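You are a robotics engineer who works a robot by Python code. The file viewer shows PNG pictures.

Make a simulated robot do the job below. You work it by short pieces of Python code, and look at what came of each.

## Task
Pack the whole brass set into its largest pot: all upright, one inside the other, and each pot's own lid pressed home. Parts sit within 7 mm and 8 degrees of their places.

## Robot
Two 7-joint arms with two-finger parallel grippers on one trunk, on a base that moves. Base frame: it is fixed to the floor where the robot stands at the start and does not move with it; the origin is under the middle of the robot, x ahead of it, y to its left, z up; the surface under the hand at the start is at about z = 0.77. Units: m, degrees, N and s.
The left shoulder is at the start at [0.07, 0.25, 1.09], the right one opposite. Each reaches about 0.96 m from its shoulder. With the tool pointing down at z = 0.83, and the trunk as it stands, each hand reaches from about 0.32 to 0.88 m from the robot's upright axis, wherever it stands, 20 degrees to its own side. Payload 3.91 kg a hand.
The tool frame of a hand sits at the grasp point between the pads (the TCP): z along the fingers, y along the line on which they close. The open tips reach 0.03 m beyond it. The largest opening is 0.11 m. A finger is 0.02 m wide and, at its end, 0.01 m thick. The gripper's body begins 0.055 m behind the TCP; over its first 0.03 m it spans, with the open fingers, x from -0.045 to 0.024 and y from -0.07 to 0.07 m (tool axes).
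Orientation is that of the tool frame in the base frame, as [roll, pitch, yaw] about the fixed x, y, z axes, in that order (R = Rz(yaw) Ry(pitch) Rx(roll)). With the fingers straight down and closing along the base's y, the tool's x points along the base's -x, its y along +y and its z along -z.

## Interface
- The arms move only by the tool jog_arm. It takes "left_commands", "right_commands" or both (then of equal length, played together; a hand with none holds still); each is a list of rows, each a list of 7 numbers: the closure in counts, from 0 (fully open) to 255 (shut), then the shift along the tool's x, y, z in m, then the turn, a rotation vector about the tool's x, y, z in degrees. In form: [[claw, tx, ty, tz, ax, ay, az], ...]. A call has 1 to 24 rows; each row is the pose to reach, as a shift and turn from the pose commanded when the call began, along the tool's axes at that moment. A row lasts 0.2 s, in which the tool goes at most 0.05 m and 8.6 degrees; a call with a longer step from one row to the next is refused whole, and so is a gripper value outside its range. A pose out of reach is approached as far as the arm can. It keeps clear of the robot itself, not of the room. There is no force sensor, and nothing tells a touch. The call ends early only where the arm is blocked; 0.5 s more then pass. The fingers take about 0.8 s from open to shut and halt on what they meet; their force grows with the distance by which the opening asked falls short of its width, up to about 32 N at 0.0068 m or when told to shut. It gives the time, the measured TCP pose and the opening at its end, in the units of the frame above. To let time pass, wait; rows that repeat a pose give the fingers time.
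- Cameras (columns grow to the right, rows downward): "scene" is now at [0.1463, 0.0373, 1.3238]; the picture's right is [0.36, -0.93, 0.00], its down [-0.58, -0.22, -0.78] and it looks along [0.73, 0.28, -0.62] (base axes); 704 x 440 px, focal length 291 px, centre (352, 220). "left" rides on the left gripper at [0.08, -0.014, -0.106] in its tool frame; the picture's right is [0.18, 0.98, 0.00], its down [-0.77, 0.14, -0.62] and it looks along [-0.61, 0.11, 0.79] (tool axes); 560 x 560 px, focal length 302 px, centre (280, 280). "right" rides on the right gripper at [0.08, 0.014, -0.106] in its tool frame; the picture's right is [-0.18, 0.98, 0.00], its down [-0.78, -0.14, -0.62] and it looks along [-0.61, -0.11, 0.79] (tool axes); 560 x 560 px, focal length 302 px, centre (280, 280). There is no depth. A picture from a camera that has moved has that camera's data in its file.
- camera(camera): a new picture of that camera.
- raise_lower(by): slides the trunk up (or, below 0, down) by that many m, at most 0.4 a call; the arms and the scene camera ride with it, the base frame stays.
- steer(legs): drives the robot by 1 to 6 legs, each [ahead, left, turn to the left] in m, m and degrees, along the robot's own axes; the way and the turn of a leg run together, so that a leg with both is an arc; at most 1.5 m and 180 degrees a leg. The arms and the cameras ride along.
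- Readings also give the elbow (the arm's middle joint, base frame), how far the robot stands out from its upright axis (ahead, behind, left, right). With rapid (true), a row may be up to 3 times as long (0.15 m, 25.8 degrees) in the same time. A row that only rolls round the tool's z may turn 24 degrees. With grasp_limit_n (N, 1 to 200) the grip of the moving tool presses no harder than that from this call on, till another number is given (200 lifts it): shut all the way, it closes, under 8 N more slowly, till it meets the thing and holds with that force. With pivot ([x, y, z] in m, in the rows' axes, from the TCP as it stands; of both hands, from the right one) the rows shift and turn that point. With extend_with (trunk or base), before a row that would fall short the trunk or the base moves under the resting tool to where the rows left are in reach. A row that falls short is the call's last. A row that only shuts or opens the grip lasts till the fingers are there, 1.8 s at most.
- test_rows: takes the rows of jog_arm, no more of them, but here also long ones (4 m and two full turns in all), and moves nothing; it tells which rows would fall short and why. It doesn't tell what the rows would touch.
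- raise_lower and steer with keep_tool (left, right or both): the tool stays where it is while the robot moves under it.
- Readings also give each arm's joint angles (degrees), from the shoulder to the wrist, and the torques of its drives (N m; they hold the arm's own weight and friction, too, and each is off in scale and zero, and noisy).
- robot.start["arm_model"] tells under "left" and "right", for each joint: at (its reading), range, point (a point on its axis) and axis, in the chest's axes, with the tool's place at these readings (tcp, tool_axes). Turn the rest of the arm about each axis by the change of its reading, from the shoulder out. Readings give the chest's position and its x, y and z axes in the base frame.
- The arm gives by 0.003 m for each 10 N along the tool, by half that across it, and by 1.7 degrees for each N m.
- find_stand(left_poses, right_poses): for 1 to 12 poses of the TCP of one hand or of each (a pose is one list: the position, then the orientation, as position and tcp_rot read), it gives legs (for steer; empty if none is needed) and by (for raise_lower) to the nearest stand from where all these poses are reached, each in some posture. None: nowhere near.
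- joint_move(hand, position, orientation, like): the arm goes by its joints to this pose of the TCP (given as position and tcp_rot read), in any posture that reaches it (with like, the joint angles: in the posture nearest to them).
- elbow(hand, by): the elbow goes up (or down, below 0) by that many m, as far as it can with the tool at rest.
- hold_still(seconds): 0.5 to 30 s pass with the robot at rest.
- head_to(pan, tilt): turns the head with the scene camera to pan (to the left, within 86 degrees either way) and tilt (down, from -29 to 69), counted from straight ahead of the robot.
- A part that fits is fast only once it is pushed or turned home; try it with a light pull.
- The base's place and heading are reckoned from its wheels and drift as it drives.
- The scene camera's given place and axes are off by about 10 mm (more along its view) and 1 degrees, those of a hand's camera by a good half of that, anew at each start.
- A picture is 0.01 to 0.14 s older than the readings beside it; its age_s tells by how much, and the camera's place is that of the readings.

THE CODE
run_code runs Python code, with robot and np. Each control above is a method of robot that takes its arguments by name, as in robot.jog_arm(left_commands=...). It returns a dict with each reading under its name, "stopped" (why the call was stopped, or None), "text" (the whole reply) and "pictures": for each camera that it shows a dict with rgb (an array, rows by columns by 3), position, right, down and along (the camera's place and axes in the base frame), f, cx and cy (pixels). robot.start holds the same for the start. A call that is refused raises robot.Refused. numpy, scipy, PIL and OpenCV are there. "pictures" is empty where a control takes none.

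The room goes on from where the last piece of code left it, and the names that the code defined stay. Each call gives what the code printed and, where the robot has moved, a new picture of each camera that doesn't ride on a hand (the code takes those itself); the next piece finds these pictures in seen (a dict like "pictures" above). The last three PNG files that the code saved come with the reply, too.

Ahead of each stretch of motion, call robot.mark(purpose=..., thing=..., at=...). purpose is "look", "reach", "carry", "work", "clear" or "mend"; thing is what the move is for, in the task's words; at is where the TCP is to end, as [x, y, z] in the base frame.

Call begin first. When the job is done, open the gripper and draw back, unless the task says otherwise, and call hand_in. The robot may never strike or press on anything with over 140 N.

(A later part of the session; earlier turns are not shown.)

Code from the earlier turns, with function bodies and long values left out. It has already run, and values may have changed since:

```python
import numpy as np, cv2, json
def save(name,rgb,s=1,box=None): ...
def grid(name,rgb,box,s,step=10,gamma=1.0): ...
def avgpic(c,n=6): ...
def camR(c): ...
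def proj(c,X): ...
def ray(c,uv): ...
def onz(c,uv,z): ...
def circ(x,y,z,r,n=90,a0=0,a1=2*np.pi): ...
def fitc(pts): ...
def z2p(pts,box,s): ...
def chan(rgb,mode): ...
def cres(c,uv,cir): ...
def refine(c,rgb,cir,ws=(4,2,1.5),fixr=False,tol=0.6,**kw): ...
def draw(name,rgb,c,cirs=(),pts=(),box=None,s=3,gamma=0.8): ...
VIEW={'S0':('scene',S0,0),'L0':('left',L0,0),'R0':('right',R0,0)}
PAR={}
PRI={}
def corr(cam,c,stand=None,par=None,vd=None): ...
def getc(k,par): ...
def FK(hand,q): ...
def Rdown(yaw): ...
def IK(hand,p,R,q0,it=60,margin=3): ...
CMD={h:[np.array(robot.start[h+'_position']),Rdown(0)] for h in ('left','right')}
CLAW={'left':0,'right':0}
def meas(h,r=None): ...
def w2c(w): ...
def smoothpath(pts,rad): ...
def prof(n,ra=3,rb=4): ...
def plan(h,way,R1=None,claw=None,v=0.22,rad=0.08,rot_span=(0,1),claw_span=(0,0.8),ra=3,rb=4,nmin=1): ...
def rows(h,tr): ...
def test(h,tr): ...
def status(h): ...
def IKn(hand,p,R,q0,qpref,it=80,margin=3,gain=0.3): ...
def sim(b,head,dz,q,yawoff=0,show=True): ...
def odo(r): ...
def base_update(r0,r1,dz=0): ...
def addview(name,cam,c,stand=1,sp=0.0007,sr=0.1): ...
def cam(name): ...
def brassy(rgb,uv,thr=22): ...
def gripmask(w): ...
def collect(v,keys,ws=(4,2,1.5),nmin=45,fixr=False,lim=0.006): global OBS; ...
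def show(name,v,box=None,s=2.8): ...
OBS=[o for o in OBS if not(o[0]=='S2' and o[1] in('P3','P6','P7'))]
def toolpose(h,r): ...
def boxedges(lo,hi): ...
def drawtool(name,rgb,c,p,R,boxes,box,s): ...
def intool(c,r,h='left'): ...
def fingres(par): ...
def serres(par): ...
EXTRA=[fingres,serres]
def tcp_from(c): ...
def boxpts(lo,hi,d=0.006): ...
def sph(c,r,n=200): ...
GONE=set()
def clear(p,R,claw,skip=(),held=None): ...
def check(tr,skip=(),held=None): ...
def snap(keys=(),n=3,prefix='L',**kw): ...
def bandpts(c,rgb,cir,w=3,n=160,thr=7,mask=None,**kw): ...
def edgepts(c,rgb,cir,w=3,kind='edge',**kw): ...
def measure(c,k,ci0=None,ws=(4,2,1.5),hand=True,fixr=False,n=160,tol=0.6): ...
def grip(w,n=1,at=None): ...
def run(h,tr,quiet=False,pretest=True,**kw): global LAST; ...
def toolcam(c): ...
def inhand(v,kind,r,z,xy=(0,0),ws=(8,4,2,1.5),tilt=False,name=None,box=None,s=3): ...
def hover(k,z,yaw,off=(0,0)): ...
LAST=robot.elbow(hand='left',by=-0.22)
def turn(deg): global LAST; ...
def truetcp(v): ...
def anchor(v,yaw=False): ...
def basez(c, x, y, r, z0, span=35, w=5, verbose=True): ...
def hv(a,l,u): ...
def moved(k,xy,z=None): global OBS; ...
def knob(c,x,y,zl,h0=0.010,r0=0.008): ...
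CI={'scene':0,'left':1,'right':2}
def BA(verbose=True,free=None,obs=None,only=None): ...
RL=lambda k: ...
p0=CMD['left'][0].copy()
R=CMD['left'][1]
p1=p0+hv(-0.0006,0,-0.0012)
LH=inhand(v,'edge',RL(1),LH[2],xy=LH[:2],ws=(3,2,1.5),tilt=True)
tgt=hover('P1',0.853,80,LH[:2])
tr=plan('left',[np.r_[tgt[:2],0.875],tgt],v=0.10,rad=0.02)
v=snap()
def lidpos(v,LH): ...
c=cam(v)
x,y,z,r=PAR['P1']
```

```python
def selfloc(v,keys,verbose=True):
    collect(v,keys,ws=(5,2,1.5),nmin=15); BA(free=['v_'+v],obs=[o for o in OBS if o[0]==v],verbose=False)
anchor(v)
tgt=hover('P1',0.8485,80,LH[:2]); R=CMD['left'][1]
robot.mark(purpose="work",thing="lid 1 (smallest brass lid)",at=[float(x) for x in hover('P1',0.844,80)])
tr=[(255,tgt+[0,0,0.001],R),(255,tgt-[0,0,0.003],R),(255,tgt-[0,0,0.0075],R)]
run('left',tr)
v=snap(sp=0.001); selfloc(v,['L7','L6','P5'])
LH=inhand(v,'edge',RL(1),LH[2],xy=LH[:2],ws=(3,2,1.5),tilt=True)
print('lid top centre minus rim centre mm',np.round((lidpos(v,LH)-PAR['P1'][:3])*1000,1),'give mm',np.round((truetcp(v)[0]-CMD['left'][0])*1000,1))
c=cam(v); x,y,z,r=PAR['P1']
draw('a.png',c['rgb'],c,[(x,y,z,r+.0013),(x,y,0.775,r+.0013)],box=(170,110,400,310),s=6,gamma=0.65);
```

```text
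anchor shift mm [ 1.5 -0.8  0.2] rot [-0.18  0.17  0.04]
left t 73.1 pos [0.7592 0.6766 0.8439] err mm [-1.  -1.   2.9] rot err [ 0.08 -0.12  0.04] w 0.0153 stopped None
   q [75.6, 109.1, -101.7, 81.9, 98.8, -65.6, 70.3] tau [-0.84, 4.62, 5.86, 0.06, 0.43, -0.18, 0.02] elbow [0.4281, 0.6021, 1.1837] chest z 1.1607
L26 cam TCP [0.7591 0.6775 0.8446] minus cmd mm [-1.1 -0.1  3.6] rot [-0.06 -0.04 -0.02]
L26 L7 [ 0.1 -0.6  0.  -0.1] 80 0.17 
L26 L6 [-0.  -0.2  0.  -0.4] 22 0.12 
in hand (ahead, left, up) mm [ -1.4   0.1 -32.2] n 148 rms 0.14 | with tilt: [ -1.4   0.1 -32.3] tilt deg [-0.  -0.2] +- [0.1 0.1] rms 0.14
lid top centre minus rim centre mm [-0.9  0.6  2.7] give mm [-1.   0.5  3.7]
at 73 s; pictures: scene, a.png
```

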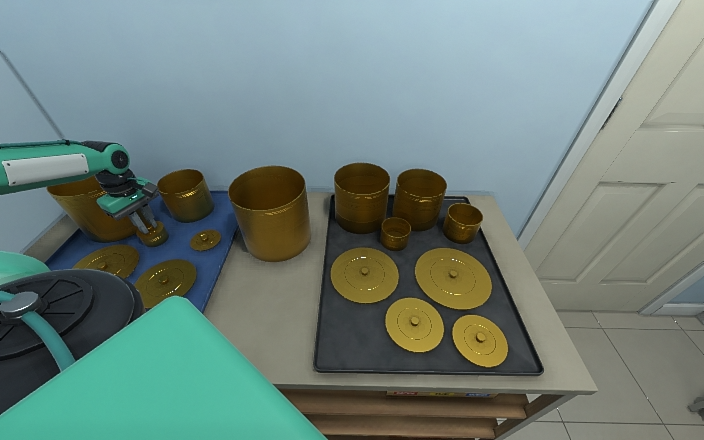

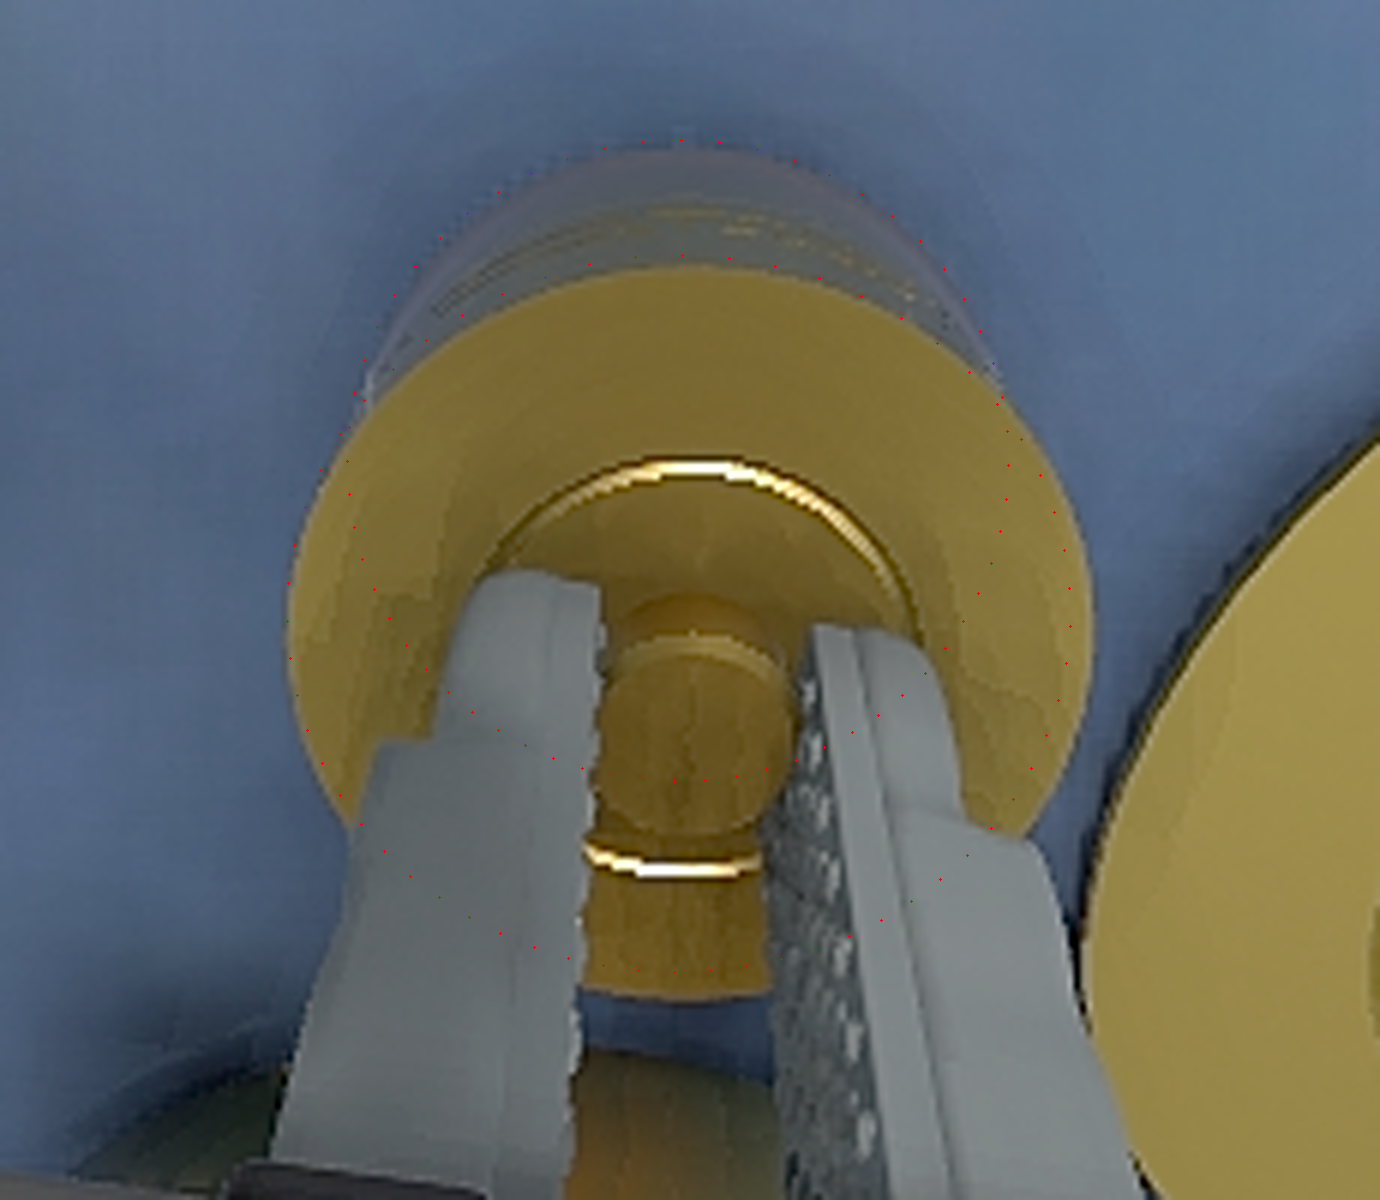

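```python
p0=CMD['left'][0].copy(); R=CMD['left'][1]
run('left',[(255,p0-[0,0,0.003],R),(255,p0-[0,0,0.006],R)])
v=snap(sp=0.001); selfloc(v,['L7','L6','P5'])
LH=inhand(v,'edge',RL(1),LH[2],xy=LH[:2],ws=(3,2,1.5),tilt=True)
print('lid top centre minus rim centre mm',np.round((lidpos(v,LH)-PAR['P1'][:3])*1000,1),'give mm',np.round((truetcp(v)[0]-CMD['left'][0])*1000,1))
c=cam(v); x,y,z,r=PAR['P1']
draw('a.png',c['rgb'],c,[],box=(170,110,400,310),s=6,gamma=0.65);
```

```text
left t 73.7 pos [0.7594 0.6763 0.8438] err mm [-0.8 -1.3  8.8] rot err [ 0.16 -0.23  0.14] w 0.0153 stopped None
   q [75.5, 108.9, -101.9, 81.6, 99.0, -65.3, 70.2] tau [-3.36, 2.75, 1.4, 0.89, 0.47, -0.13, -0.05] elbow [0.4282, 0.5996, 1.1837] chest z 1.1603
L27 cam TCP [0.7593 0.6773 0.8446] minus cmd mm [-0.8 -0.3  9.6] rot [-0.05 -0.17  0.03]
L27 L7 [ 0.2 -0.5  0.  -0.1] 79 0.16 
L27 L6 [-0.2 -0.6  0.   0.1] 22 0.12 
in hand (ahead, left, up) mm [ -1.4   0.1 -32.2] n 149 rms 0.14 | with tilt: [ -1.4   0.1 -32.3] tilt deg [ 0.1 -0.1] +- [0.1 0.1] rms 0.13
lid top centre minus rim centre mm [-0.7  0.3  2.6] give mm [-0.9  0.3  9.6]
at 74 s; pictures: scene, a.png
```

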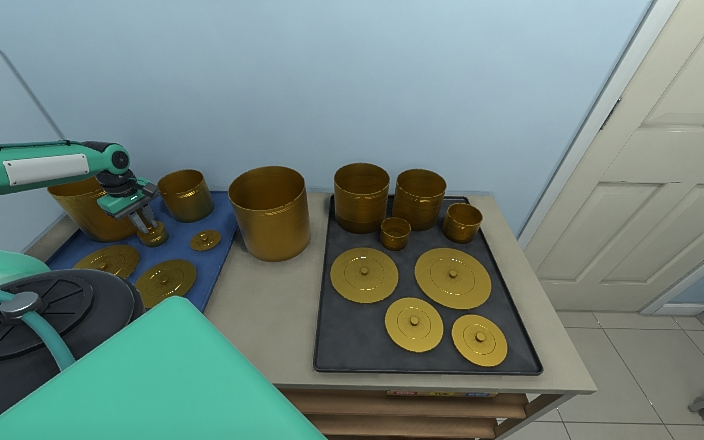

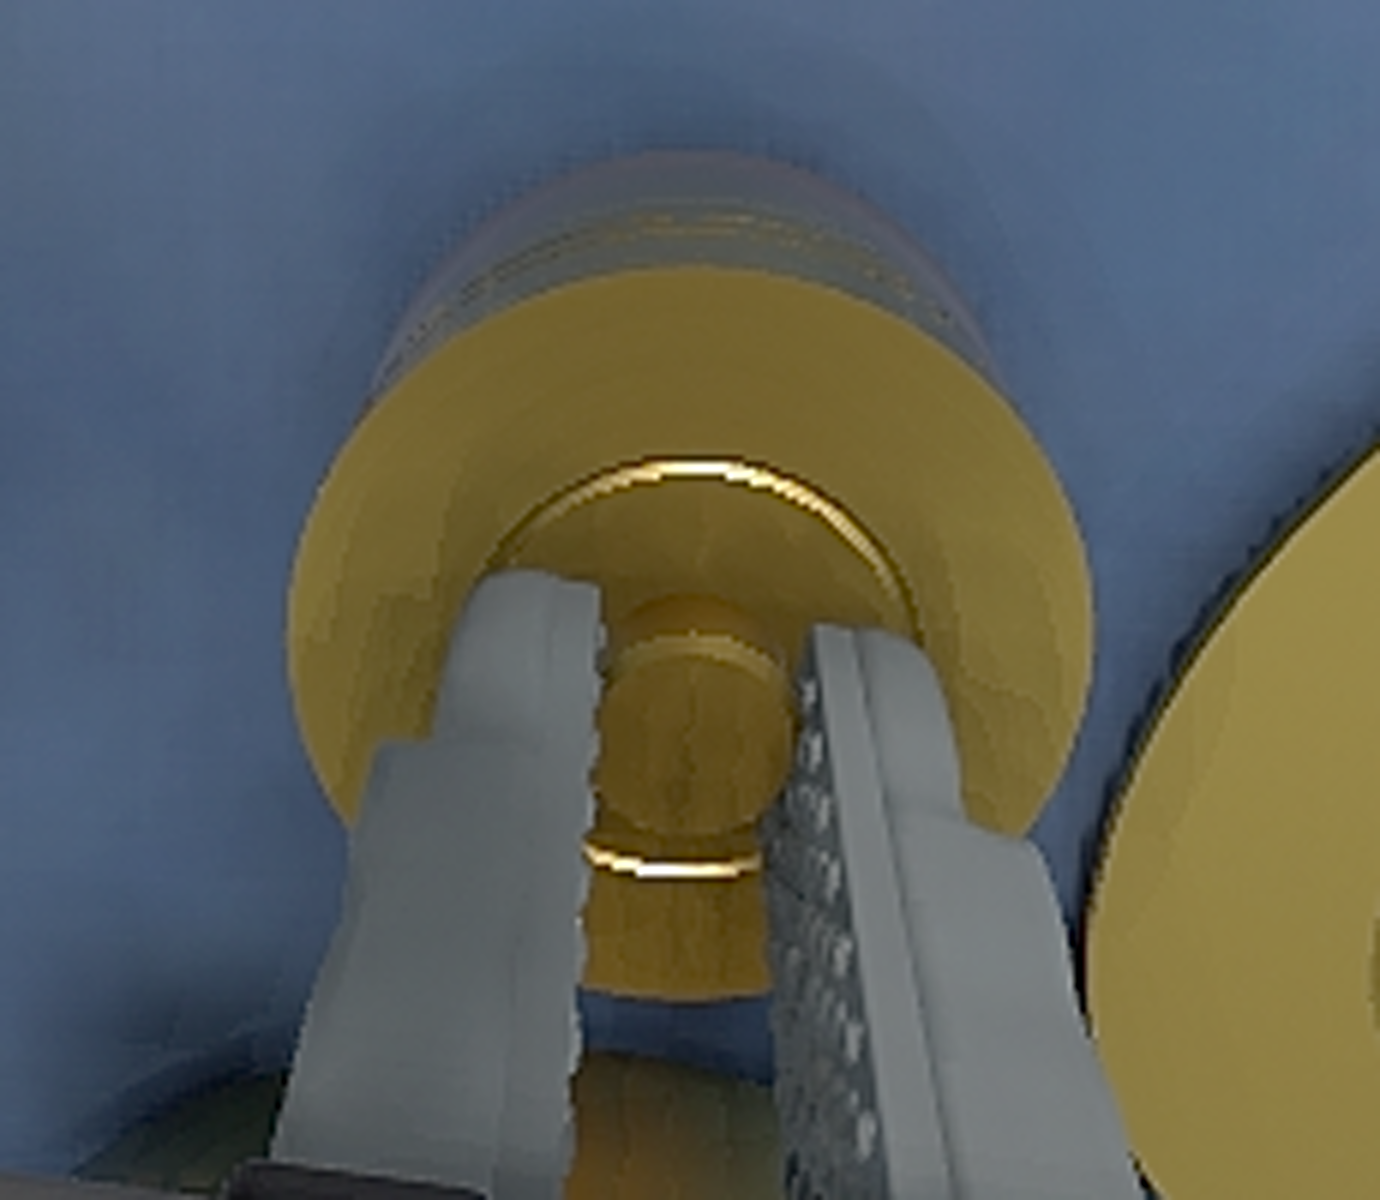

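```python
p0=CMD['left'][0].copy(); R=CMD['left'][1]
robot.mark(purpose="carry",thing="closed pot 1 with the two cups inside",at=[float(x) for x in hover('P2',0.847,0)])
run('left',[(255,p0+[0,0,0.006],R),(255,p0+[0,0,0.015],R),(255,p0+[0,0,0.026],R)])
v=snap(sp=0.001); c=cam(v)
LH=inhand(v,'edge',RL(1),LH[2],xy=LH[:2],ws=(3,2,1.5),tilt=True)
draw('a.png',c['rgb'],c,[],box=(170,110,400,310),s=6,gamma=0.65);
S=avgpic('scene',3); grid('b.png',S['rgb'],(110,185,200,260),12,gamma=0.6)
```

```text
left t 74.7 pos [0.7588 0.6786 0.8618] err mm [-1.4  1.   0.8] rot err [-0.   -0.    0.04] w 0.0153 stopped None
   q [75.1, 110.2, -98.8, 82.9, 98.4, -68.1, 70.5] tau [0.48, 6.32, 8.85, -1.25, 0.09, 0.02, -0.1] elbow [0.4203, 0.6032, 1.1887] chest z 1.1587
L28 cam TCP [0.7595 0.6789 0.8615] minus cmd mm [-0.7  1.3  0.5] rot [-0.19  0.26 -0.06]
in hand (ahead, left, up) mm [ -1.4   0.1 -32.2] n 141 rms 0.14 | with tilt: [ -1.3   0.1 -32.3] tilt deg [-0.  -0.2] +- [0.1 0.1] rms 0.13
at 75 s; pictures: scene, a.png, b.png
```

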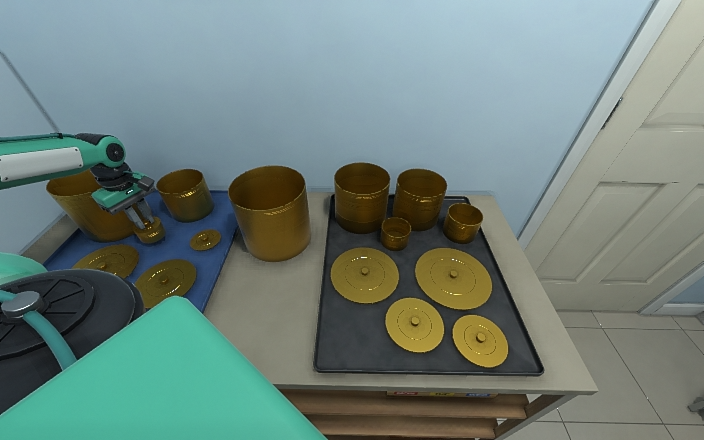

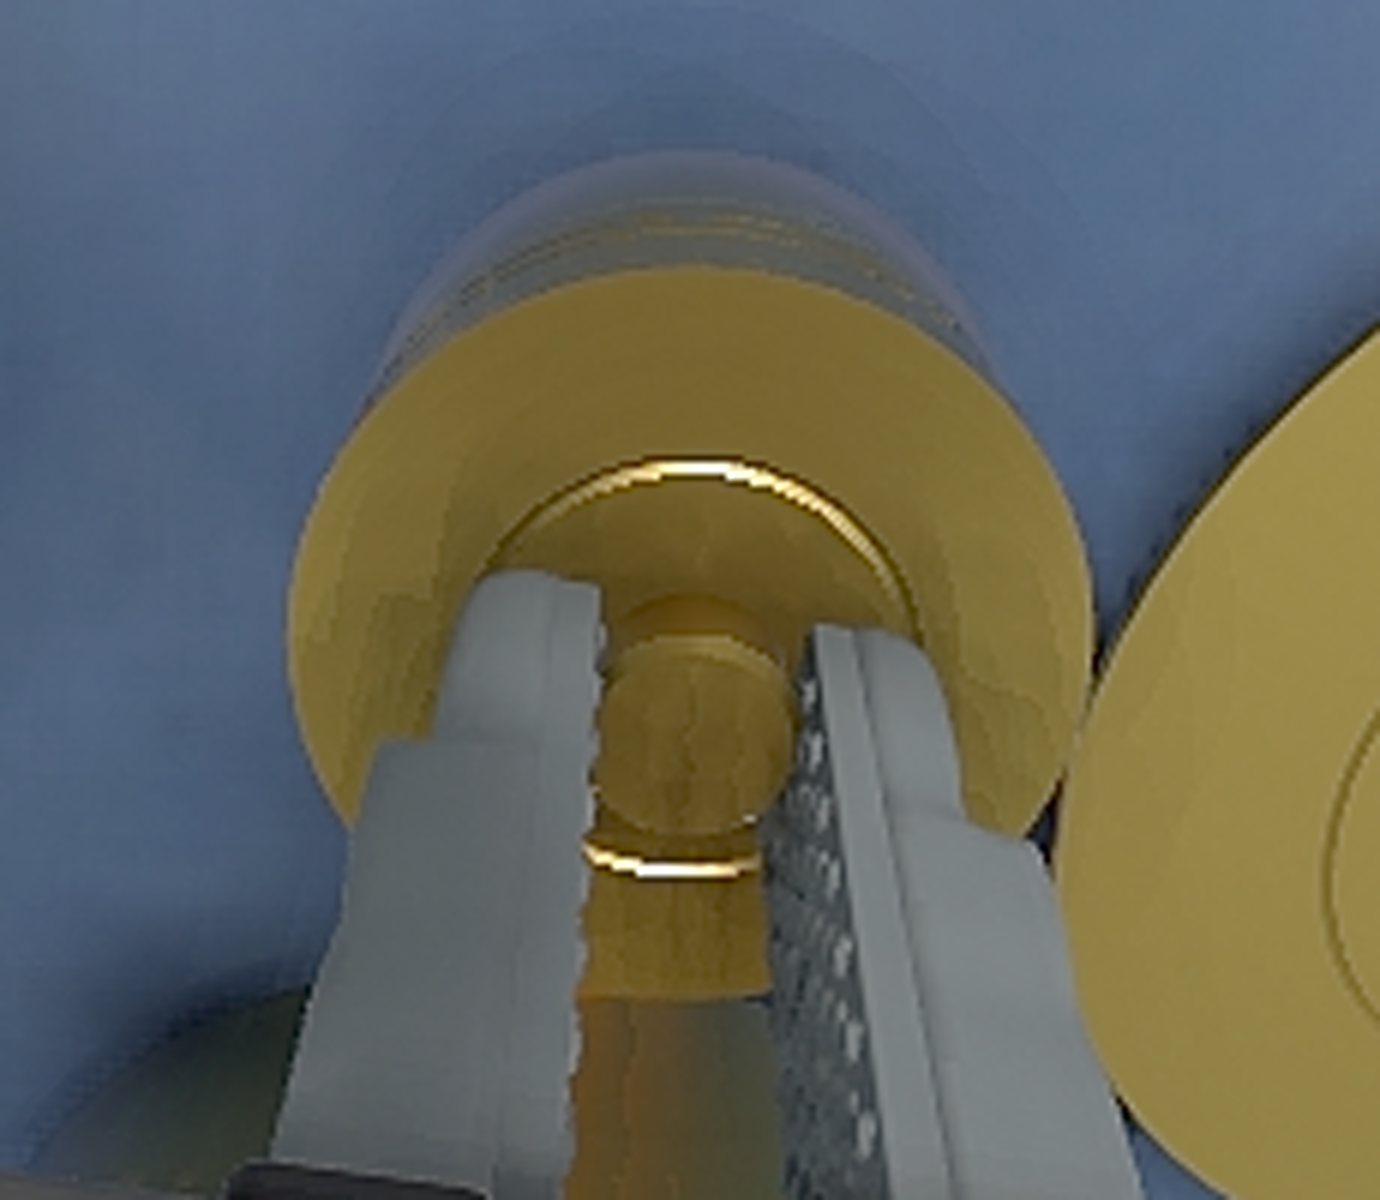

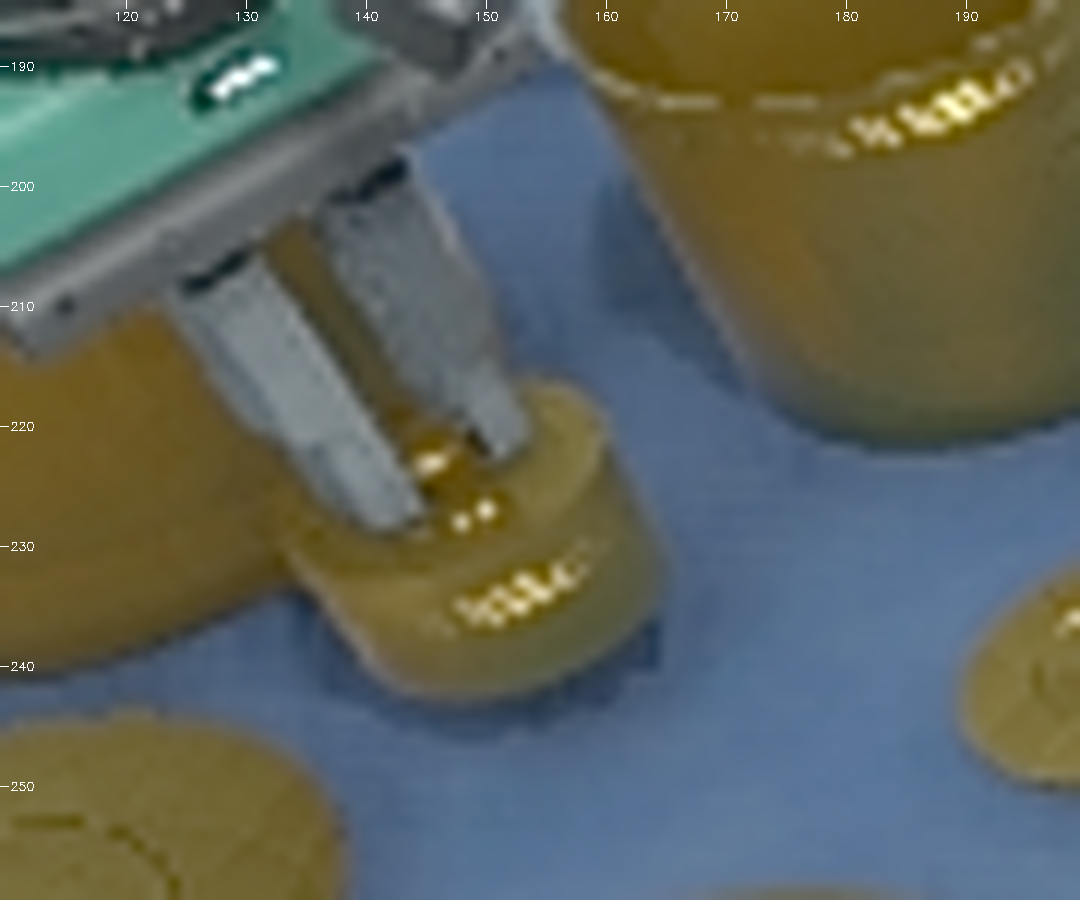

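```python
GONE.add('P1'); ZT=0.775
HP=lambda k: PAR['P%d'%k][2]-ZT+0.0026   # height of a closed pot to the lid's top
print([(y,*clear(hover('P2',0.8475,y),Rdown(y),w2c(.03),skip=['P2'])) for y in range(-20,50,10)])
anchor(v)
p0=CMD['left'][0].copy()
tgt=hover('P2',PAR['P2'][2]+HP(1)+0.032+0.025,15,LH[:2])
tr=plan('left',[p0+[-0.008,-0.012,0.05],(0.68,0.36,0.93),(0.86,0.07,0.935),tgt],Rdown(15),rad=[0.03,0.2,0.08],v=0.24)
check(tr,held=(RL(1),HP(1)))
run('left',tr)
v=snap(sp=0.001); LH=inhand(v,'edge',RL(1),LH[2],xy=LH[:2],ws=(3,2,1.5),tilt=True)
collect(v,['P2','P6','P7','L8','L9'],ws=(6,3,1.5),nmin=15); c=cam(v)
draw('a.png',c['rgb'],c,[PAR['P2']],[o[2] for o in OBS if o[0]==v],box=(0,0,560,345),s=2.8,gamma=0.65);
```

```text
[(-20, 0.0024, 'body', 'P7'), (-10, -0.0003, 'body', 'P7'), (0, 0.0002, 'body', 'P7'), (10, 0.0039, 'body', 'P7'), (20, 0.0103, 'body', 'P7'), (30, 0.0075, 'body', 'P6'), (40, 0.0038, 'body', 'P6')]
anchor shift mm [-0.7  1.3  0.5] rot [-0.19  0.26 -0.05]
least clearance (0.0254, 'back', 'P8') at row 1 of 20 ; end (0.0267, 'held', 'P7')
left t 79.9 pos [0.9644 0.0398 0.9216] err mm [ 0.2 -1.2 -0.4] rot err [-0.34  0.11  0.2 ] w 0.0153 stopped None
   q [79.3, 45.2, -80.7, 87.1, 82.6, -91.0, 76.4] tau [24.92, 2.08, 10.15, 1.8, 0.08, 0.04, -0.03] elbow [0.766, 0.3563, 1.1064] chest z 1.1598
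L29 cam TCP [0.964  0.0396 0.9213] minus cmd mm [-0.2 -1.4 -0.6] rot [0.   0.44 0.16]
in hand (ahead, left, up) mm [ -1.4   0.1 -32.2] n 139 rms 0.14 | with tilt: [ -1.4   0.1 -32.3] tilt deg [ 0.1 -0.2] +- [0.1 0.1] rms 0.13
L29 P2 [ 0.9 -0.7  0.   0.3] 81 0.12 
L29 P7 [ 0.5 -2.5  0.  -0.2] 19 0.08 
L29 L8 [ 0.7 -0.7  0.   0.1] 63 0.1 
L29 L9 [ 0.4 -0.2  0.  -0.5] 45 0.11
at 80 s; pictures: scene, a.png
```

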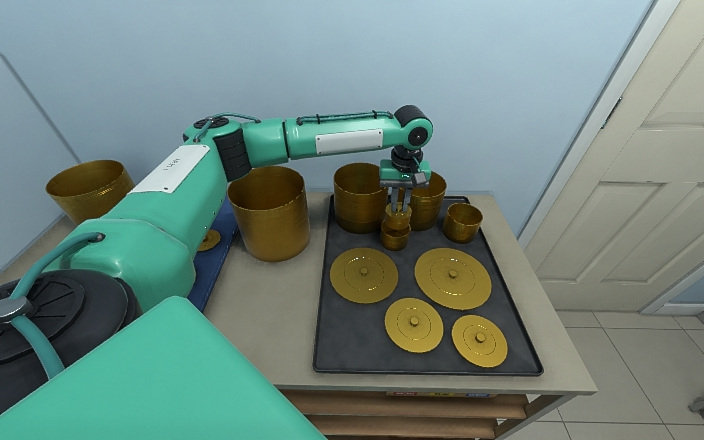

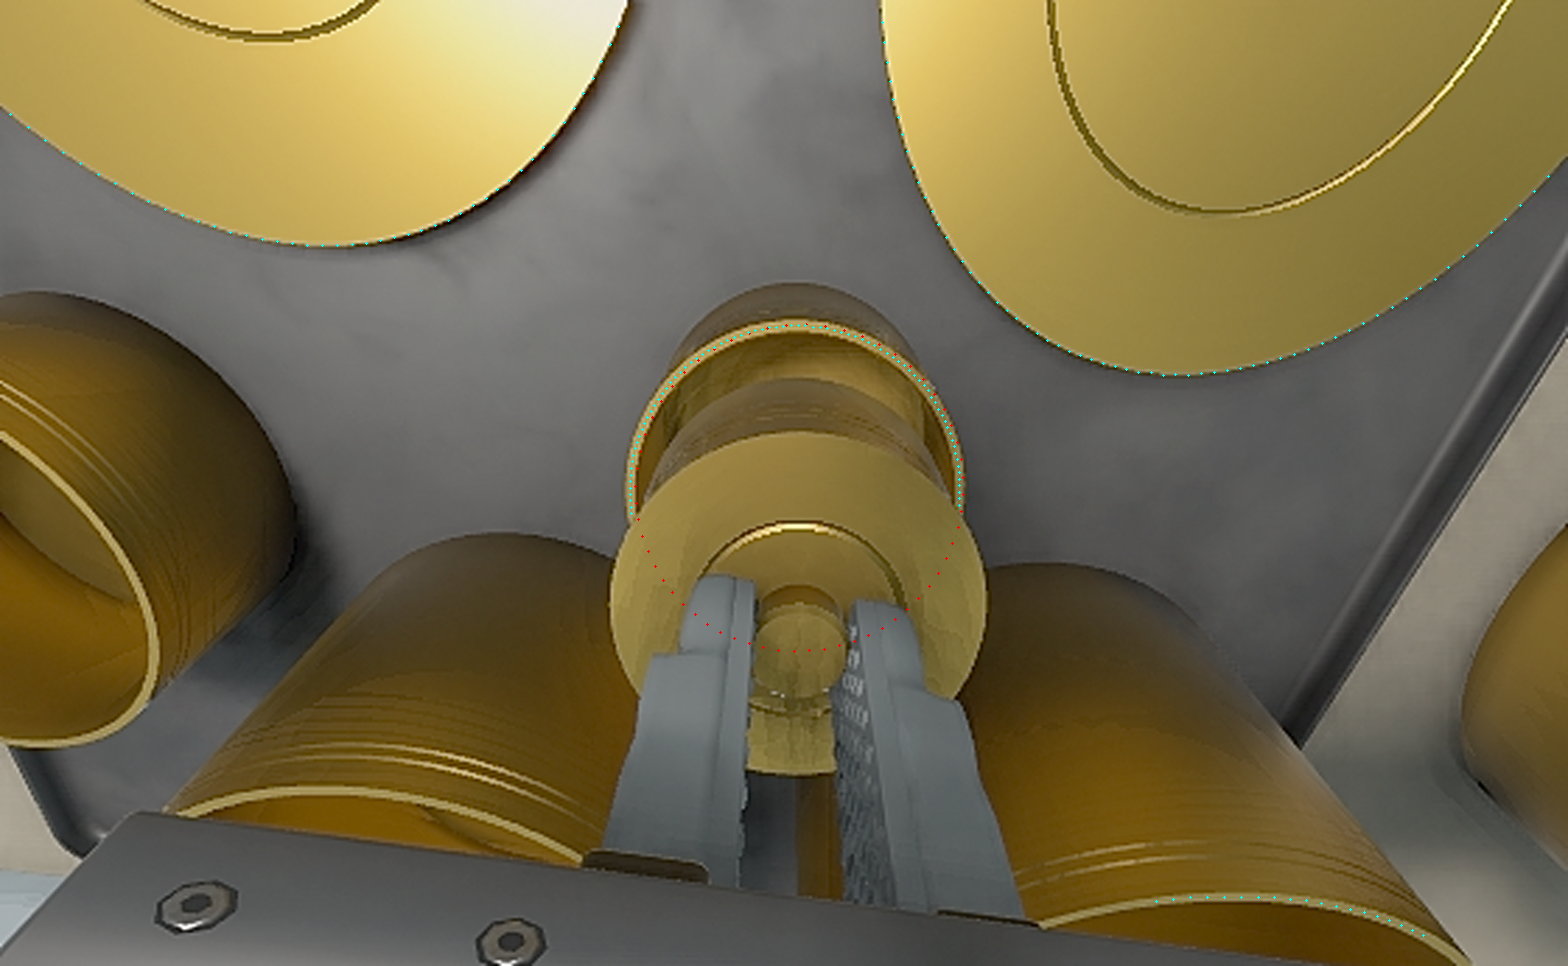

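```python
collect(v,['P3'],ws=(4,2,1.5),nmin=15); BA(only=['P2','v_'+v,'s_3']); anchor(v,yaw=True)
tgt=hover('P2',0.847,22,LH[:2])
tr=plan('left',[np.r_[tgt[:2],0.905],tgt],Rdown(22),v=0.08,rad=0.01,rot_span=(0,0.4))
check(tr,skip=['P2'])
run('left',tr)
v=snap(sp=0.001); LH=inhand(v,'edge',RL(1),LH[2],xy=LH[:2],ws=(3,2,1.5),tilt=True)
selfloc(v,['P2','L8','L9','P3']); c=cam(v)
print('lid top centre minus rim centre mm',np.round((lidpos(v,LH)-PAR['P2'][:3])*1000,1),'give mm',np.round((truetcp(v)[0]-CMD['left'][0])*1000,1))
draw('a.png',c['rgb'],c,[PAR['P2']],[o[2] for o in OBS if o[0]==v],box=(130,90,440,330),s=4,gamma=0.65);
```

```text
L29 P3 [-0.5  0.4  0.  -0.5] 63 0.08 
P2 [0.9635 0.0406 0.8276 0.0384] +- [0.7 0.6 0.6 0.1]
s_3 [ 0.0005 -0.0004  0.0006] +- [0.7 0.9 1. ]
v_L29 [-0.0009  0.0005  0.0007 -0.001  -0.0011  0.0013] +- [0.7 0.6 0.3 1.3 1.3 1.1]
anchor shift mm [-0.7 -0.7  0.1] rot [-0.06  0.37  0.27]
least clearance (0.009, 'back', 'P7') at row 6 of 8 ; end (0.009, 'back', 'P7')
left t 81.9 pos [0.9668 0.039  0.8475] err mm [ 2.  -2.1  0.5] rot err [-0.19 -0.07 -0.4 ] w 0.0153 stopped None
   q [74.4, 44.1, -83.6, 84.4, 79.3, -84.3, 81.8] tau [23.25, 3.12, 9.13, 1.63, 0.04, 0.16, -0.07] elbow [0.7664, 0.3493, 1.0801] chest z 1.1569
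L30 cam TCP [0.9659 0.0406 0.8482] minus cmd mm [ 1.1 -0.5  1.2] rot [ 0.04  0.26 -0.55]
in hand (ahead, left, up) mm [ -1.3   0.1 -32.3] n 139 rms 0.11 | with tilt: [ -1.3   0.1 -32.4] tilt deg [ 0.1 -0.1] +- [0.2 0.1] rms 0.11
L30 P2 [1.4 0.5 0.  0.3] 104 0.18 
L30 L8 [0.5 1.  0.  0.5] 49 0.13 
L30 L9 [0.4 0.1 0.  0.1] 27 0.14 
lid top centre minus rim centre mm [  0.5  -0.5 -12.5] give mm [ 0.6 -0.5  0.4]
at 82 s; pictures: scene, a.png
```

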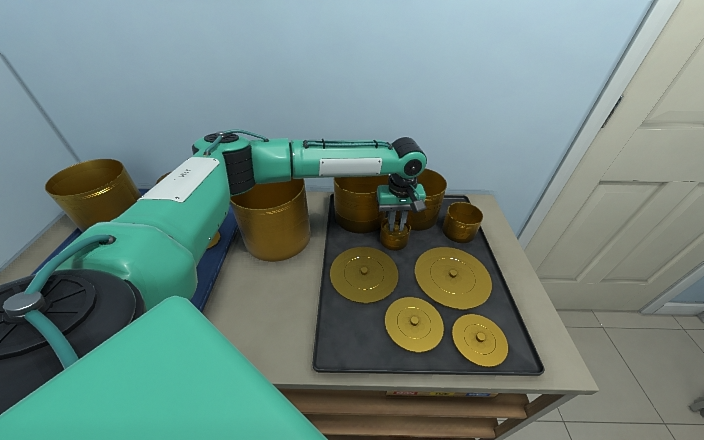

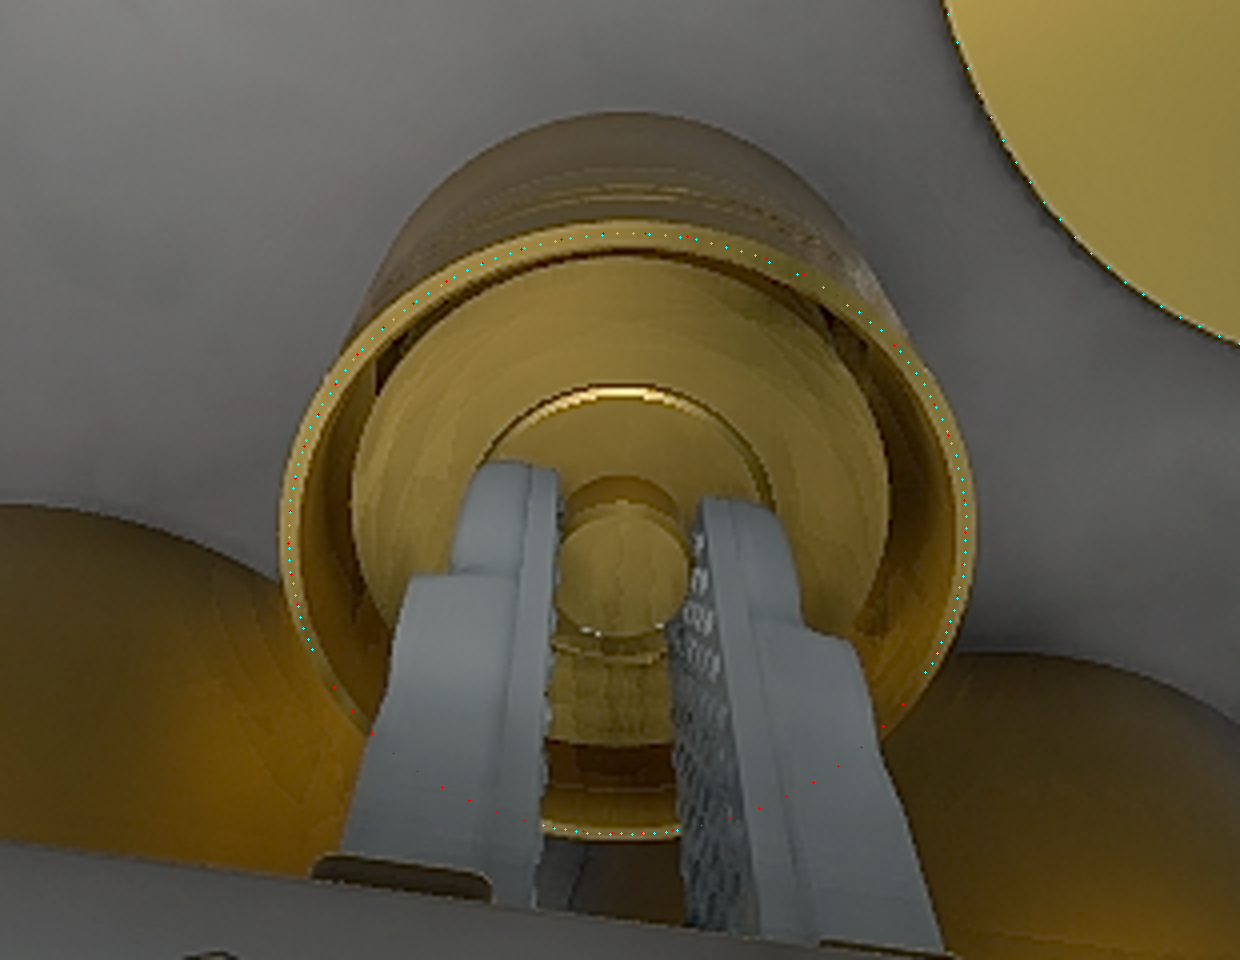

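```python
def release_rows(w=0.030):
    tr=grip(w); CLAW['left']=w2c(w); return tr
def goto_lid(k,yaw,way,rad,skip=(),pre=(),span=(0.2,0.85)):
    global v,LH
    tgt=hover('L%d'%k,PAR['zl'][0]+0.0315,yaw,(-0.0005,0))
    tr=list(pre)+plan('left',list(way)+[tgt+[0,0,0.075],tgt],Rdown(yaw),claw=w2c(0.034),claw_span=(0.3,0.7),rad=list(rad)+[0.05],v=0.245,rot_span=span,rb=5)
    check(tr,skip=skip)
    return tr,tgt
def at_lid(k,near=()):
    global v,LH
    v=snap(sp=0.001); key='L%d'%k
    p,R=truetcp(v); g=np.diag([-1,1,-1.])@R.T@(np.r_[PAR[key],PAR['zl'][0]]-p)
    LH=inhand(v,'edge',RL(k),g[2],xy=g[:2],ws=(8,4,2,1.5),tilt=True,name='a.png',box=(0,0,560,345),s=2.5)
    collect(v,[key]+list(near),ws=(7,3,1.5),nmin=15)
def exec_split(tr,n,mark):
    run('left',tr[:n],quiet=True); robot.mark(**mark); run('left',tr[n:])
anchor(v,yaw=True); p0=CMD['left'][0].copy()
robot.mark(purpose="clear",thing="closed pot 1",at=[float(x) for x in p0])
run('left',release_rows(),quiet=True)
tr,tgt=goto_lid(2,45,[p0+[0,0,0.07],(0.68,0.33,0.91)],[0.04,0.2],skip=['P2'])
robot.mark(purpose="reach",thing="lid 2",at=[float(x) for x in tgt])
run('left',tr); at_lid(2,['L6','P5'])
```

```text
anchor shift mm [ 0.6 -0.5  0.4] rot [ 0.07  0.18 -0.34]
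least clearance (0.008, 'body', 'P9') at row 13 of 19 ; end (0.0475, 'body', 'P9')
left t 86.8 pos [0.7958 0.5425 0.8123] err mm [-0.8  1.9  1.5] rot err [-0.    0.14  0.3 ] w 0.0345 stopped None
   q [66.0, 102.3, -96.0, 96.1, 92.3, -60.1, 57.9] tau [2.76, 8.33, 6.74, 0.03, 0.4, 0.25, -0.07] elbow [0.4768, 0.5926, 1.1879] chest z 1.1606
L31 cam TCP [0.7956 0.5427 0.8112] minus cmd mm [-1.   2.1  0.4] rot [-0.09  0.28  0.01]
in hand (ahead, left, up) mm [ -1.4  -2.5 -32.1] n 157 rms 0.13 | with tilt: [ -1.4  -2.4 -32.2] tilt deg [-0.1 -0.2] +- [0.1 0.1] rms 0.13
L31 L2 [-0.1 -0.4  0.  -0.1] 127 0.14 
L31 L6 [ 0.6  0.   0.  -0.3] 42 0.15
at 87 s; pictures: scene, a.png
```

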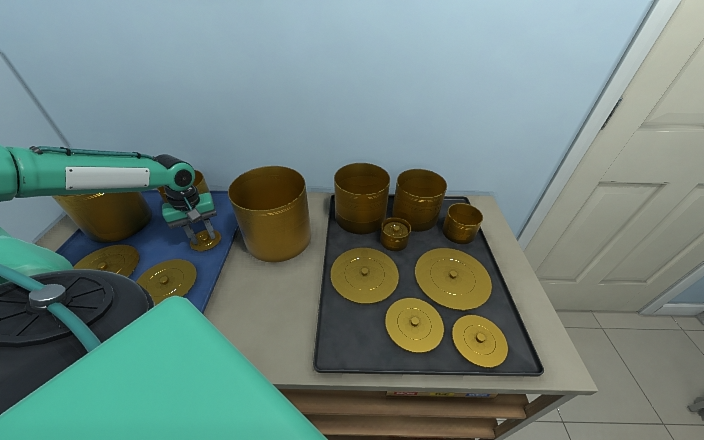

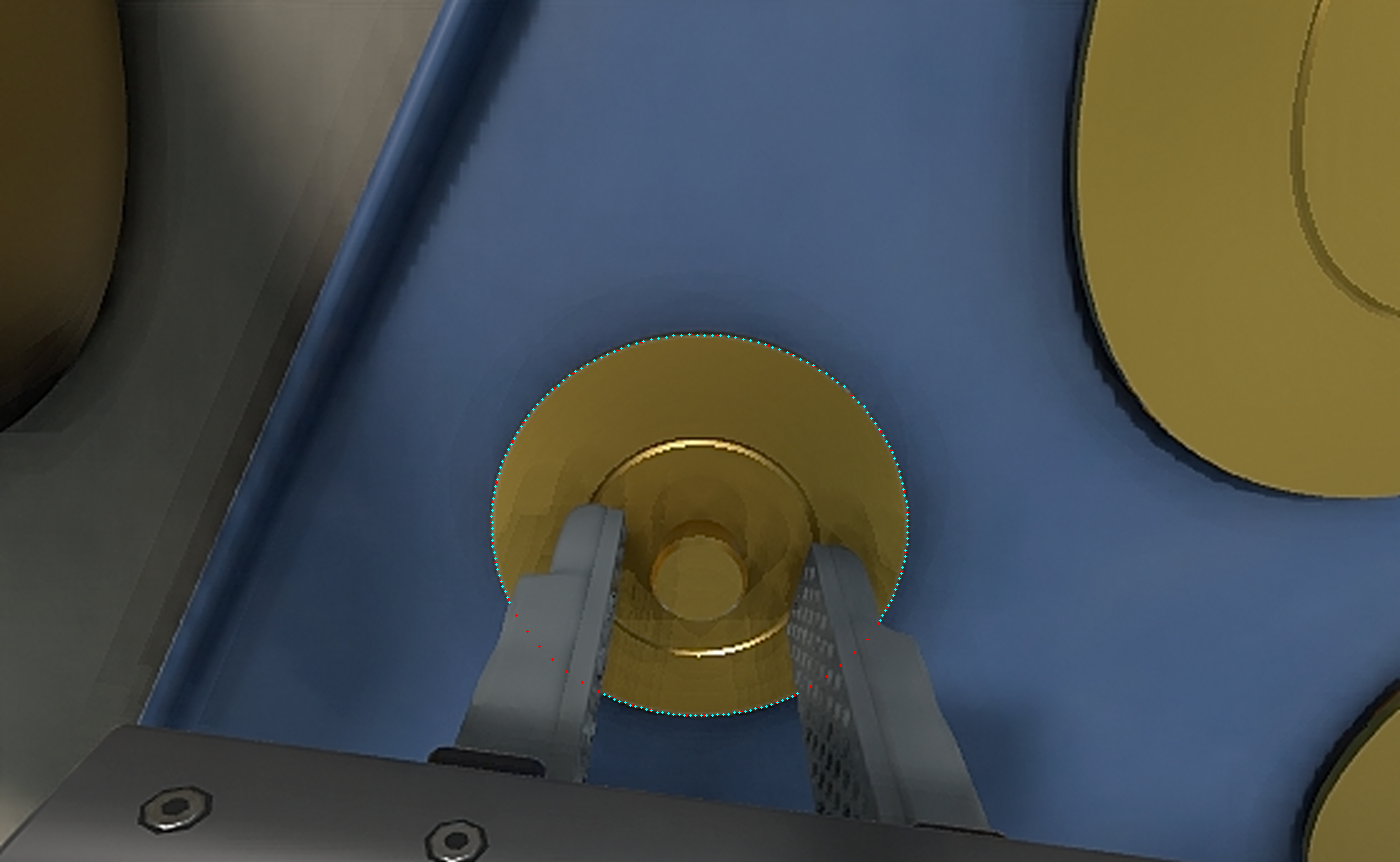

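```python
def check(tr,skip=(),held=None,lim=0.006,mid=0.018):
    seq=[(CLAW['left'],*CMD['left'])]+list(tr); cs=[]; sp=[]
    for (c0,p0,R0),(c1,p1,R1) in zip(seq,seq[1:]):
        for t in (0.5,1): cs.append(clear(p0+(p1-p0)*t,R1,c1,skip,held)); sp.append(np.linalg.norm((p1-p0)[:2]))
    i=int(np.argmin([c[0] for c in cs])); fast=[c for c,s_ in zip(cs,sp) if s_>0.015]
    print('least clearance',cs[i],'at row',i//2+1,'of',len(tr),'; in transit',min(fast) if fast else None)
    if cs[i][0]<lim or (fast and min(fast)[0]<mid): raise RuntimeError('too close; nothing moved')
def close_on_knob(k):
    global v,LH
    BA(free=['v_'+v,'L%d'%k],verbose=False); anchor(v,yaw=True)
    p0=CMD['left'][0].copy(); R=CMD['left'][1]; dz=LH[2]+0.0322
    p1=p0+hv(0.7*(LH[0]+0.001),0.8*LH[1],dz if dz<-0.0008 else 0)
    run('left',[(w2c(0.024),p1,R),(255,p1,R)],quiet=True)
    v=snap(sp=0.001); LH=inhand(v,'edge',RL(k),-0.0322,xy=(-0.001,0),ws=(8,4,2,1.5),tilt=True); print('width',LAST['left_width'])
    assert 0.0135<LAST['left_width']<0.017
def at_hover(k,held,near,name='a.png'):
    global v,LH
    v=snap(sp=0.001); LH=inhand(v,'edge',RL(held),LH[2],xy=LH[:2],ws=(3,2,1.5),tilt=True)
    collect(v,['P%d'%k]+list(near),ws=(6,3,1.5),nmin=15); BA(only=['P%d'%k,'v_'+v]); c=cam(v)
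    print('lid top centre minus rim centre mm',np.round((lidpos(v,LH)-PAR['P%d'%k][:3])*1000,1))
    draw(name,c['rgb'],c,[PAR['P%d'%k]],[o[2] for o in OBS if o[0]==v],box=(0,0,560,345),s=2.5,gamma=0.65)
close_on_knob(2)
p0=CMD['left'][0].copy()
tgt=hover('P2',PAR['P2'][2]+0.0322+0.045,22,LH[:2])
tr=plan('left',[p0+[-0.005,0,0.05],(0.64,0.34,0.90),(0.86,0.06,0.915),tgt],Rdown(22),rad=[0.03,0.2,0.08],v=0.245)
check(tr,held=(RL(2),0.007))
robot.mark(purpose="carry",thing="lid 2",at=[float(x) for x in hover('P2',PAR['P2'][2]+0.0348,22,LH[:2])])
run('left',tr); at_hover(2,2,['L8','L9','P3','P7'])
```

```text
anchor shift mm [-1.1  2.3  0.9] rot [-0.09  0.27  0.16]
L32 cam TCP [0.7971 0.5408 0.8114] minus cmd mm [ 0.4 -0.5 -0.3] rot [ 0.07  0.23 -0.05]
in hand (ahead, left, up) mm [ -1.    0.1 -32.3] n 156 rms 0.11 | with tilt: [ -1.    0.1 -32.2] tilt deg [-0.1  0. ] +- [0.1 0.1] rms 0.11
width 0.0157
least clearance (0.0193, 'held', 'P7') at row 18 of 18 ; in transit (0.0223, 'held', 'P7')
left t 91.8 pos [0.9644 0.0389 0.9038] err mm [-0. -2. -1.] rot err [-0.06 -0.13  0.1 ] w 0.0157 stopped None
   q [78.4, 44.9, -82.1, 86.7, 81.8, -88.9, 83.3] tau [24.2, 2.22, 9.55, 2.27, -0.02, 0.15, 0.07] elbow [0.7642, 0.3545, 1.104] chest z 1.1593
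L33 cam TCP [0.9649 0.0389 0.905 ] minus cmd mm [ 0.5 -2.1  0.3] rot [-0.01  0.15  0.06]
in hand (ahead, left, up) mm [ -1.    0.1 -32.3] n 145 rms 0.14 | with tilt: [ -1.    0.1 -32.2] tilt deg [-0.2  0.1] +- [0.1 0.1] rms 0.13
L33 P2 [2.4 0.8 0.  0.8] 49 0.15 
L33 L8 [0.7 0.8 0.  0.7] 62 0.11 
L33 L9 [ 1.2 -0.2  0.   0.4] 40 0.12 
L33 P3 [ 2.3 -0.7  0.   0.4] 31 0.09 
P2 [0.964  0.0407 0.8276 0.0385] +- [0.7 0.5 0.5 0.1]
v_L33 [-0.0011  0.     -0.0011 -0.0013 -0.0001  0.    ] +- [0.5 0.5 0.3 1.1 1.2 0.9]
lid top centre minus rim centre mm [-0.8 -2.1 44. ]
at 92 s; pictures: scene, a.png
```

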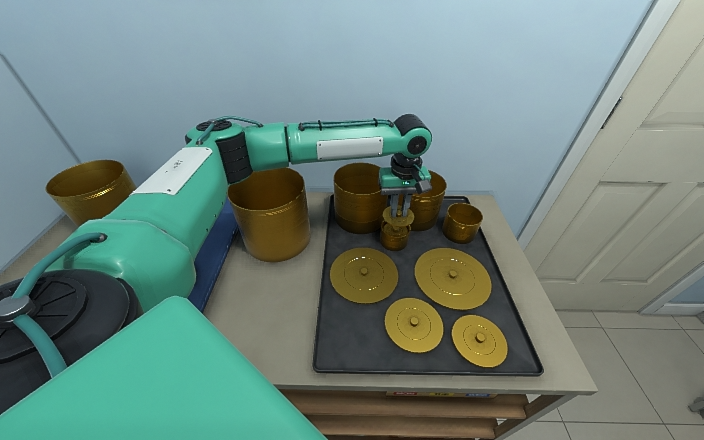

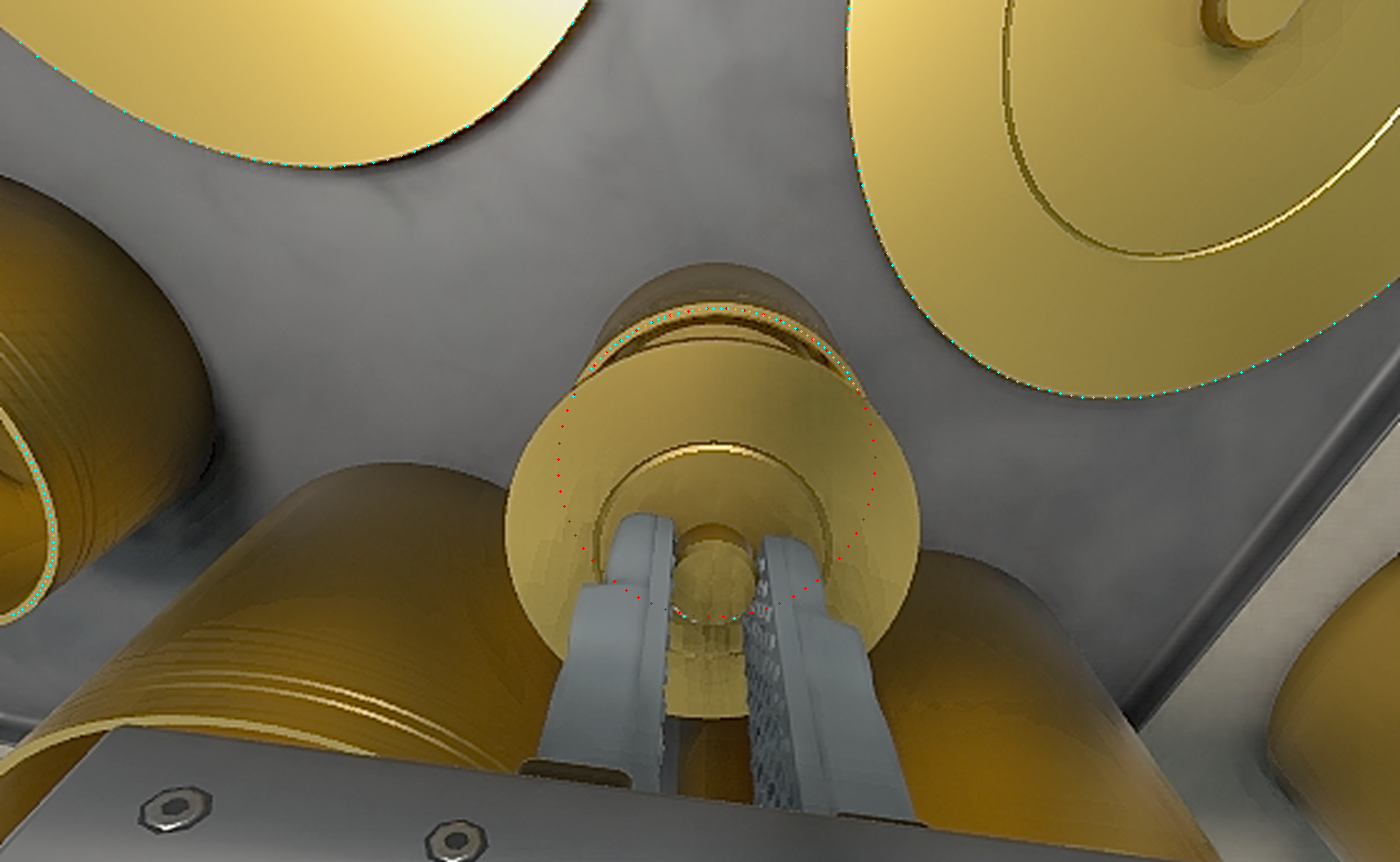

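```python
def anchor2(v,g=0.6):
    old=CMD['left'][0].copy(); anchor(v,yaw=True); CMD['left'][0]=old+g*(CMD['left'][0]-old)
def seat_report(k,near,name='a.png',box=(0,0,560,345),s=2.5,held=None):
    global v,LH
    v=snap(sp=0.001); selfloc(v,near)
    LH=inhand(v,'edge',RL(held or k),LH[2],xy=LH[:2],ws=(3,2,1.5),tilt=True)
    print('lid top centre minus rim centre mm',np.round((lidpos(v,LH)-PAR['P%d'%k][:3])*1000,1),'give mm',np.round((truetcp(v)[0]-CMD['left'][0])*1000,1))
    c=cam(v); x,y,z,r=PAR['P%d'%k]
    draw(name,c['rgb'],c,[(x,y,ZT if k<9 else 0.770,r+.0013)],[o[2] for o in OBS if o[0]==v],box=box,s=s,gamma=0.65)
def set_on(k,yaw,near):
    anchor2(v); zs=PAR['P%d'%k][2]+0.0026-LH[2]
    tgt=hover('P%d'%k,zs-0.002,yaw,LH[:2]); p0=CMD['left'][0]
    tr=plan('left',[np.r_[tgt[:2],zs+0.5*(p0[2]-zs)],tgt],Rdown(yaw),v=0.06,rad=0.01,rb=4,ra=2)
    check(tr,skip=['P%d'%k]); run('left',tr); seat_report(k,near)
set_on(2,22,['L8','L9','P3'])
```

```text
anchor shift mm [-0.2 -2.  -0.9] rot [-0.09  0.14  0.1 ]
least clearance (0.0092, 'back', 'P7') at row 5 of 6 ; in transit None
left t 93.4 pos [0.9651 0.0406 0.8628] err mm [ 0.2 -0.4  2.3] rot err [ 0.08 -0.19  0.1 ] w 0.0157 stopped None
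   q [74.9, 44.4, -82.7, 85.2, 79.5, -85.5, 82.5] tau [20.7, 1.31, 7.29, 2.3, 0.22, 0.23, 0.03] elbow [0.7621, 0.3536, 1.0865] chest z 1.1591
L34 cam TCP [0.9645 0.0401 0.8628] minus cmd mm [-0.4 -0.8  2.3] rot [-0.01  0.02 -0.  ]
L34 L8 [ 0.5 -0.2  0.   0. ] 52 0.12 
L34 L9 [ 0.6 -0.1  0.  -0.3] 31 0.15 
in hand (ahead, left, up) mm [ -1.    0.1 -32.3] n 141 rms 0.15 | with tilt: [ -1.    0.1 -32.4] tilt deg [-0.  -0.2] +- [0.1 0.1] rms 0.14
lid top centre minus rim centre mm [-0.5 -0.3  2.8] give mm [-0.5 -0.3  2.2]
at 93 s; pictures: scene, a.png
```

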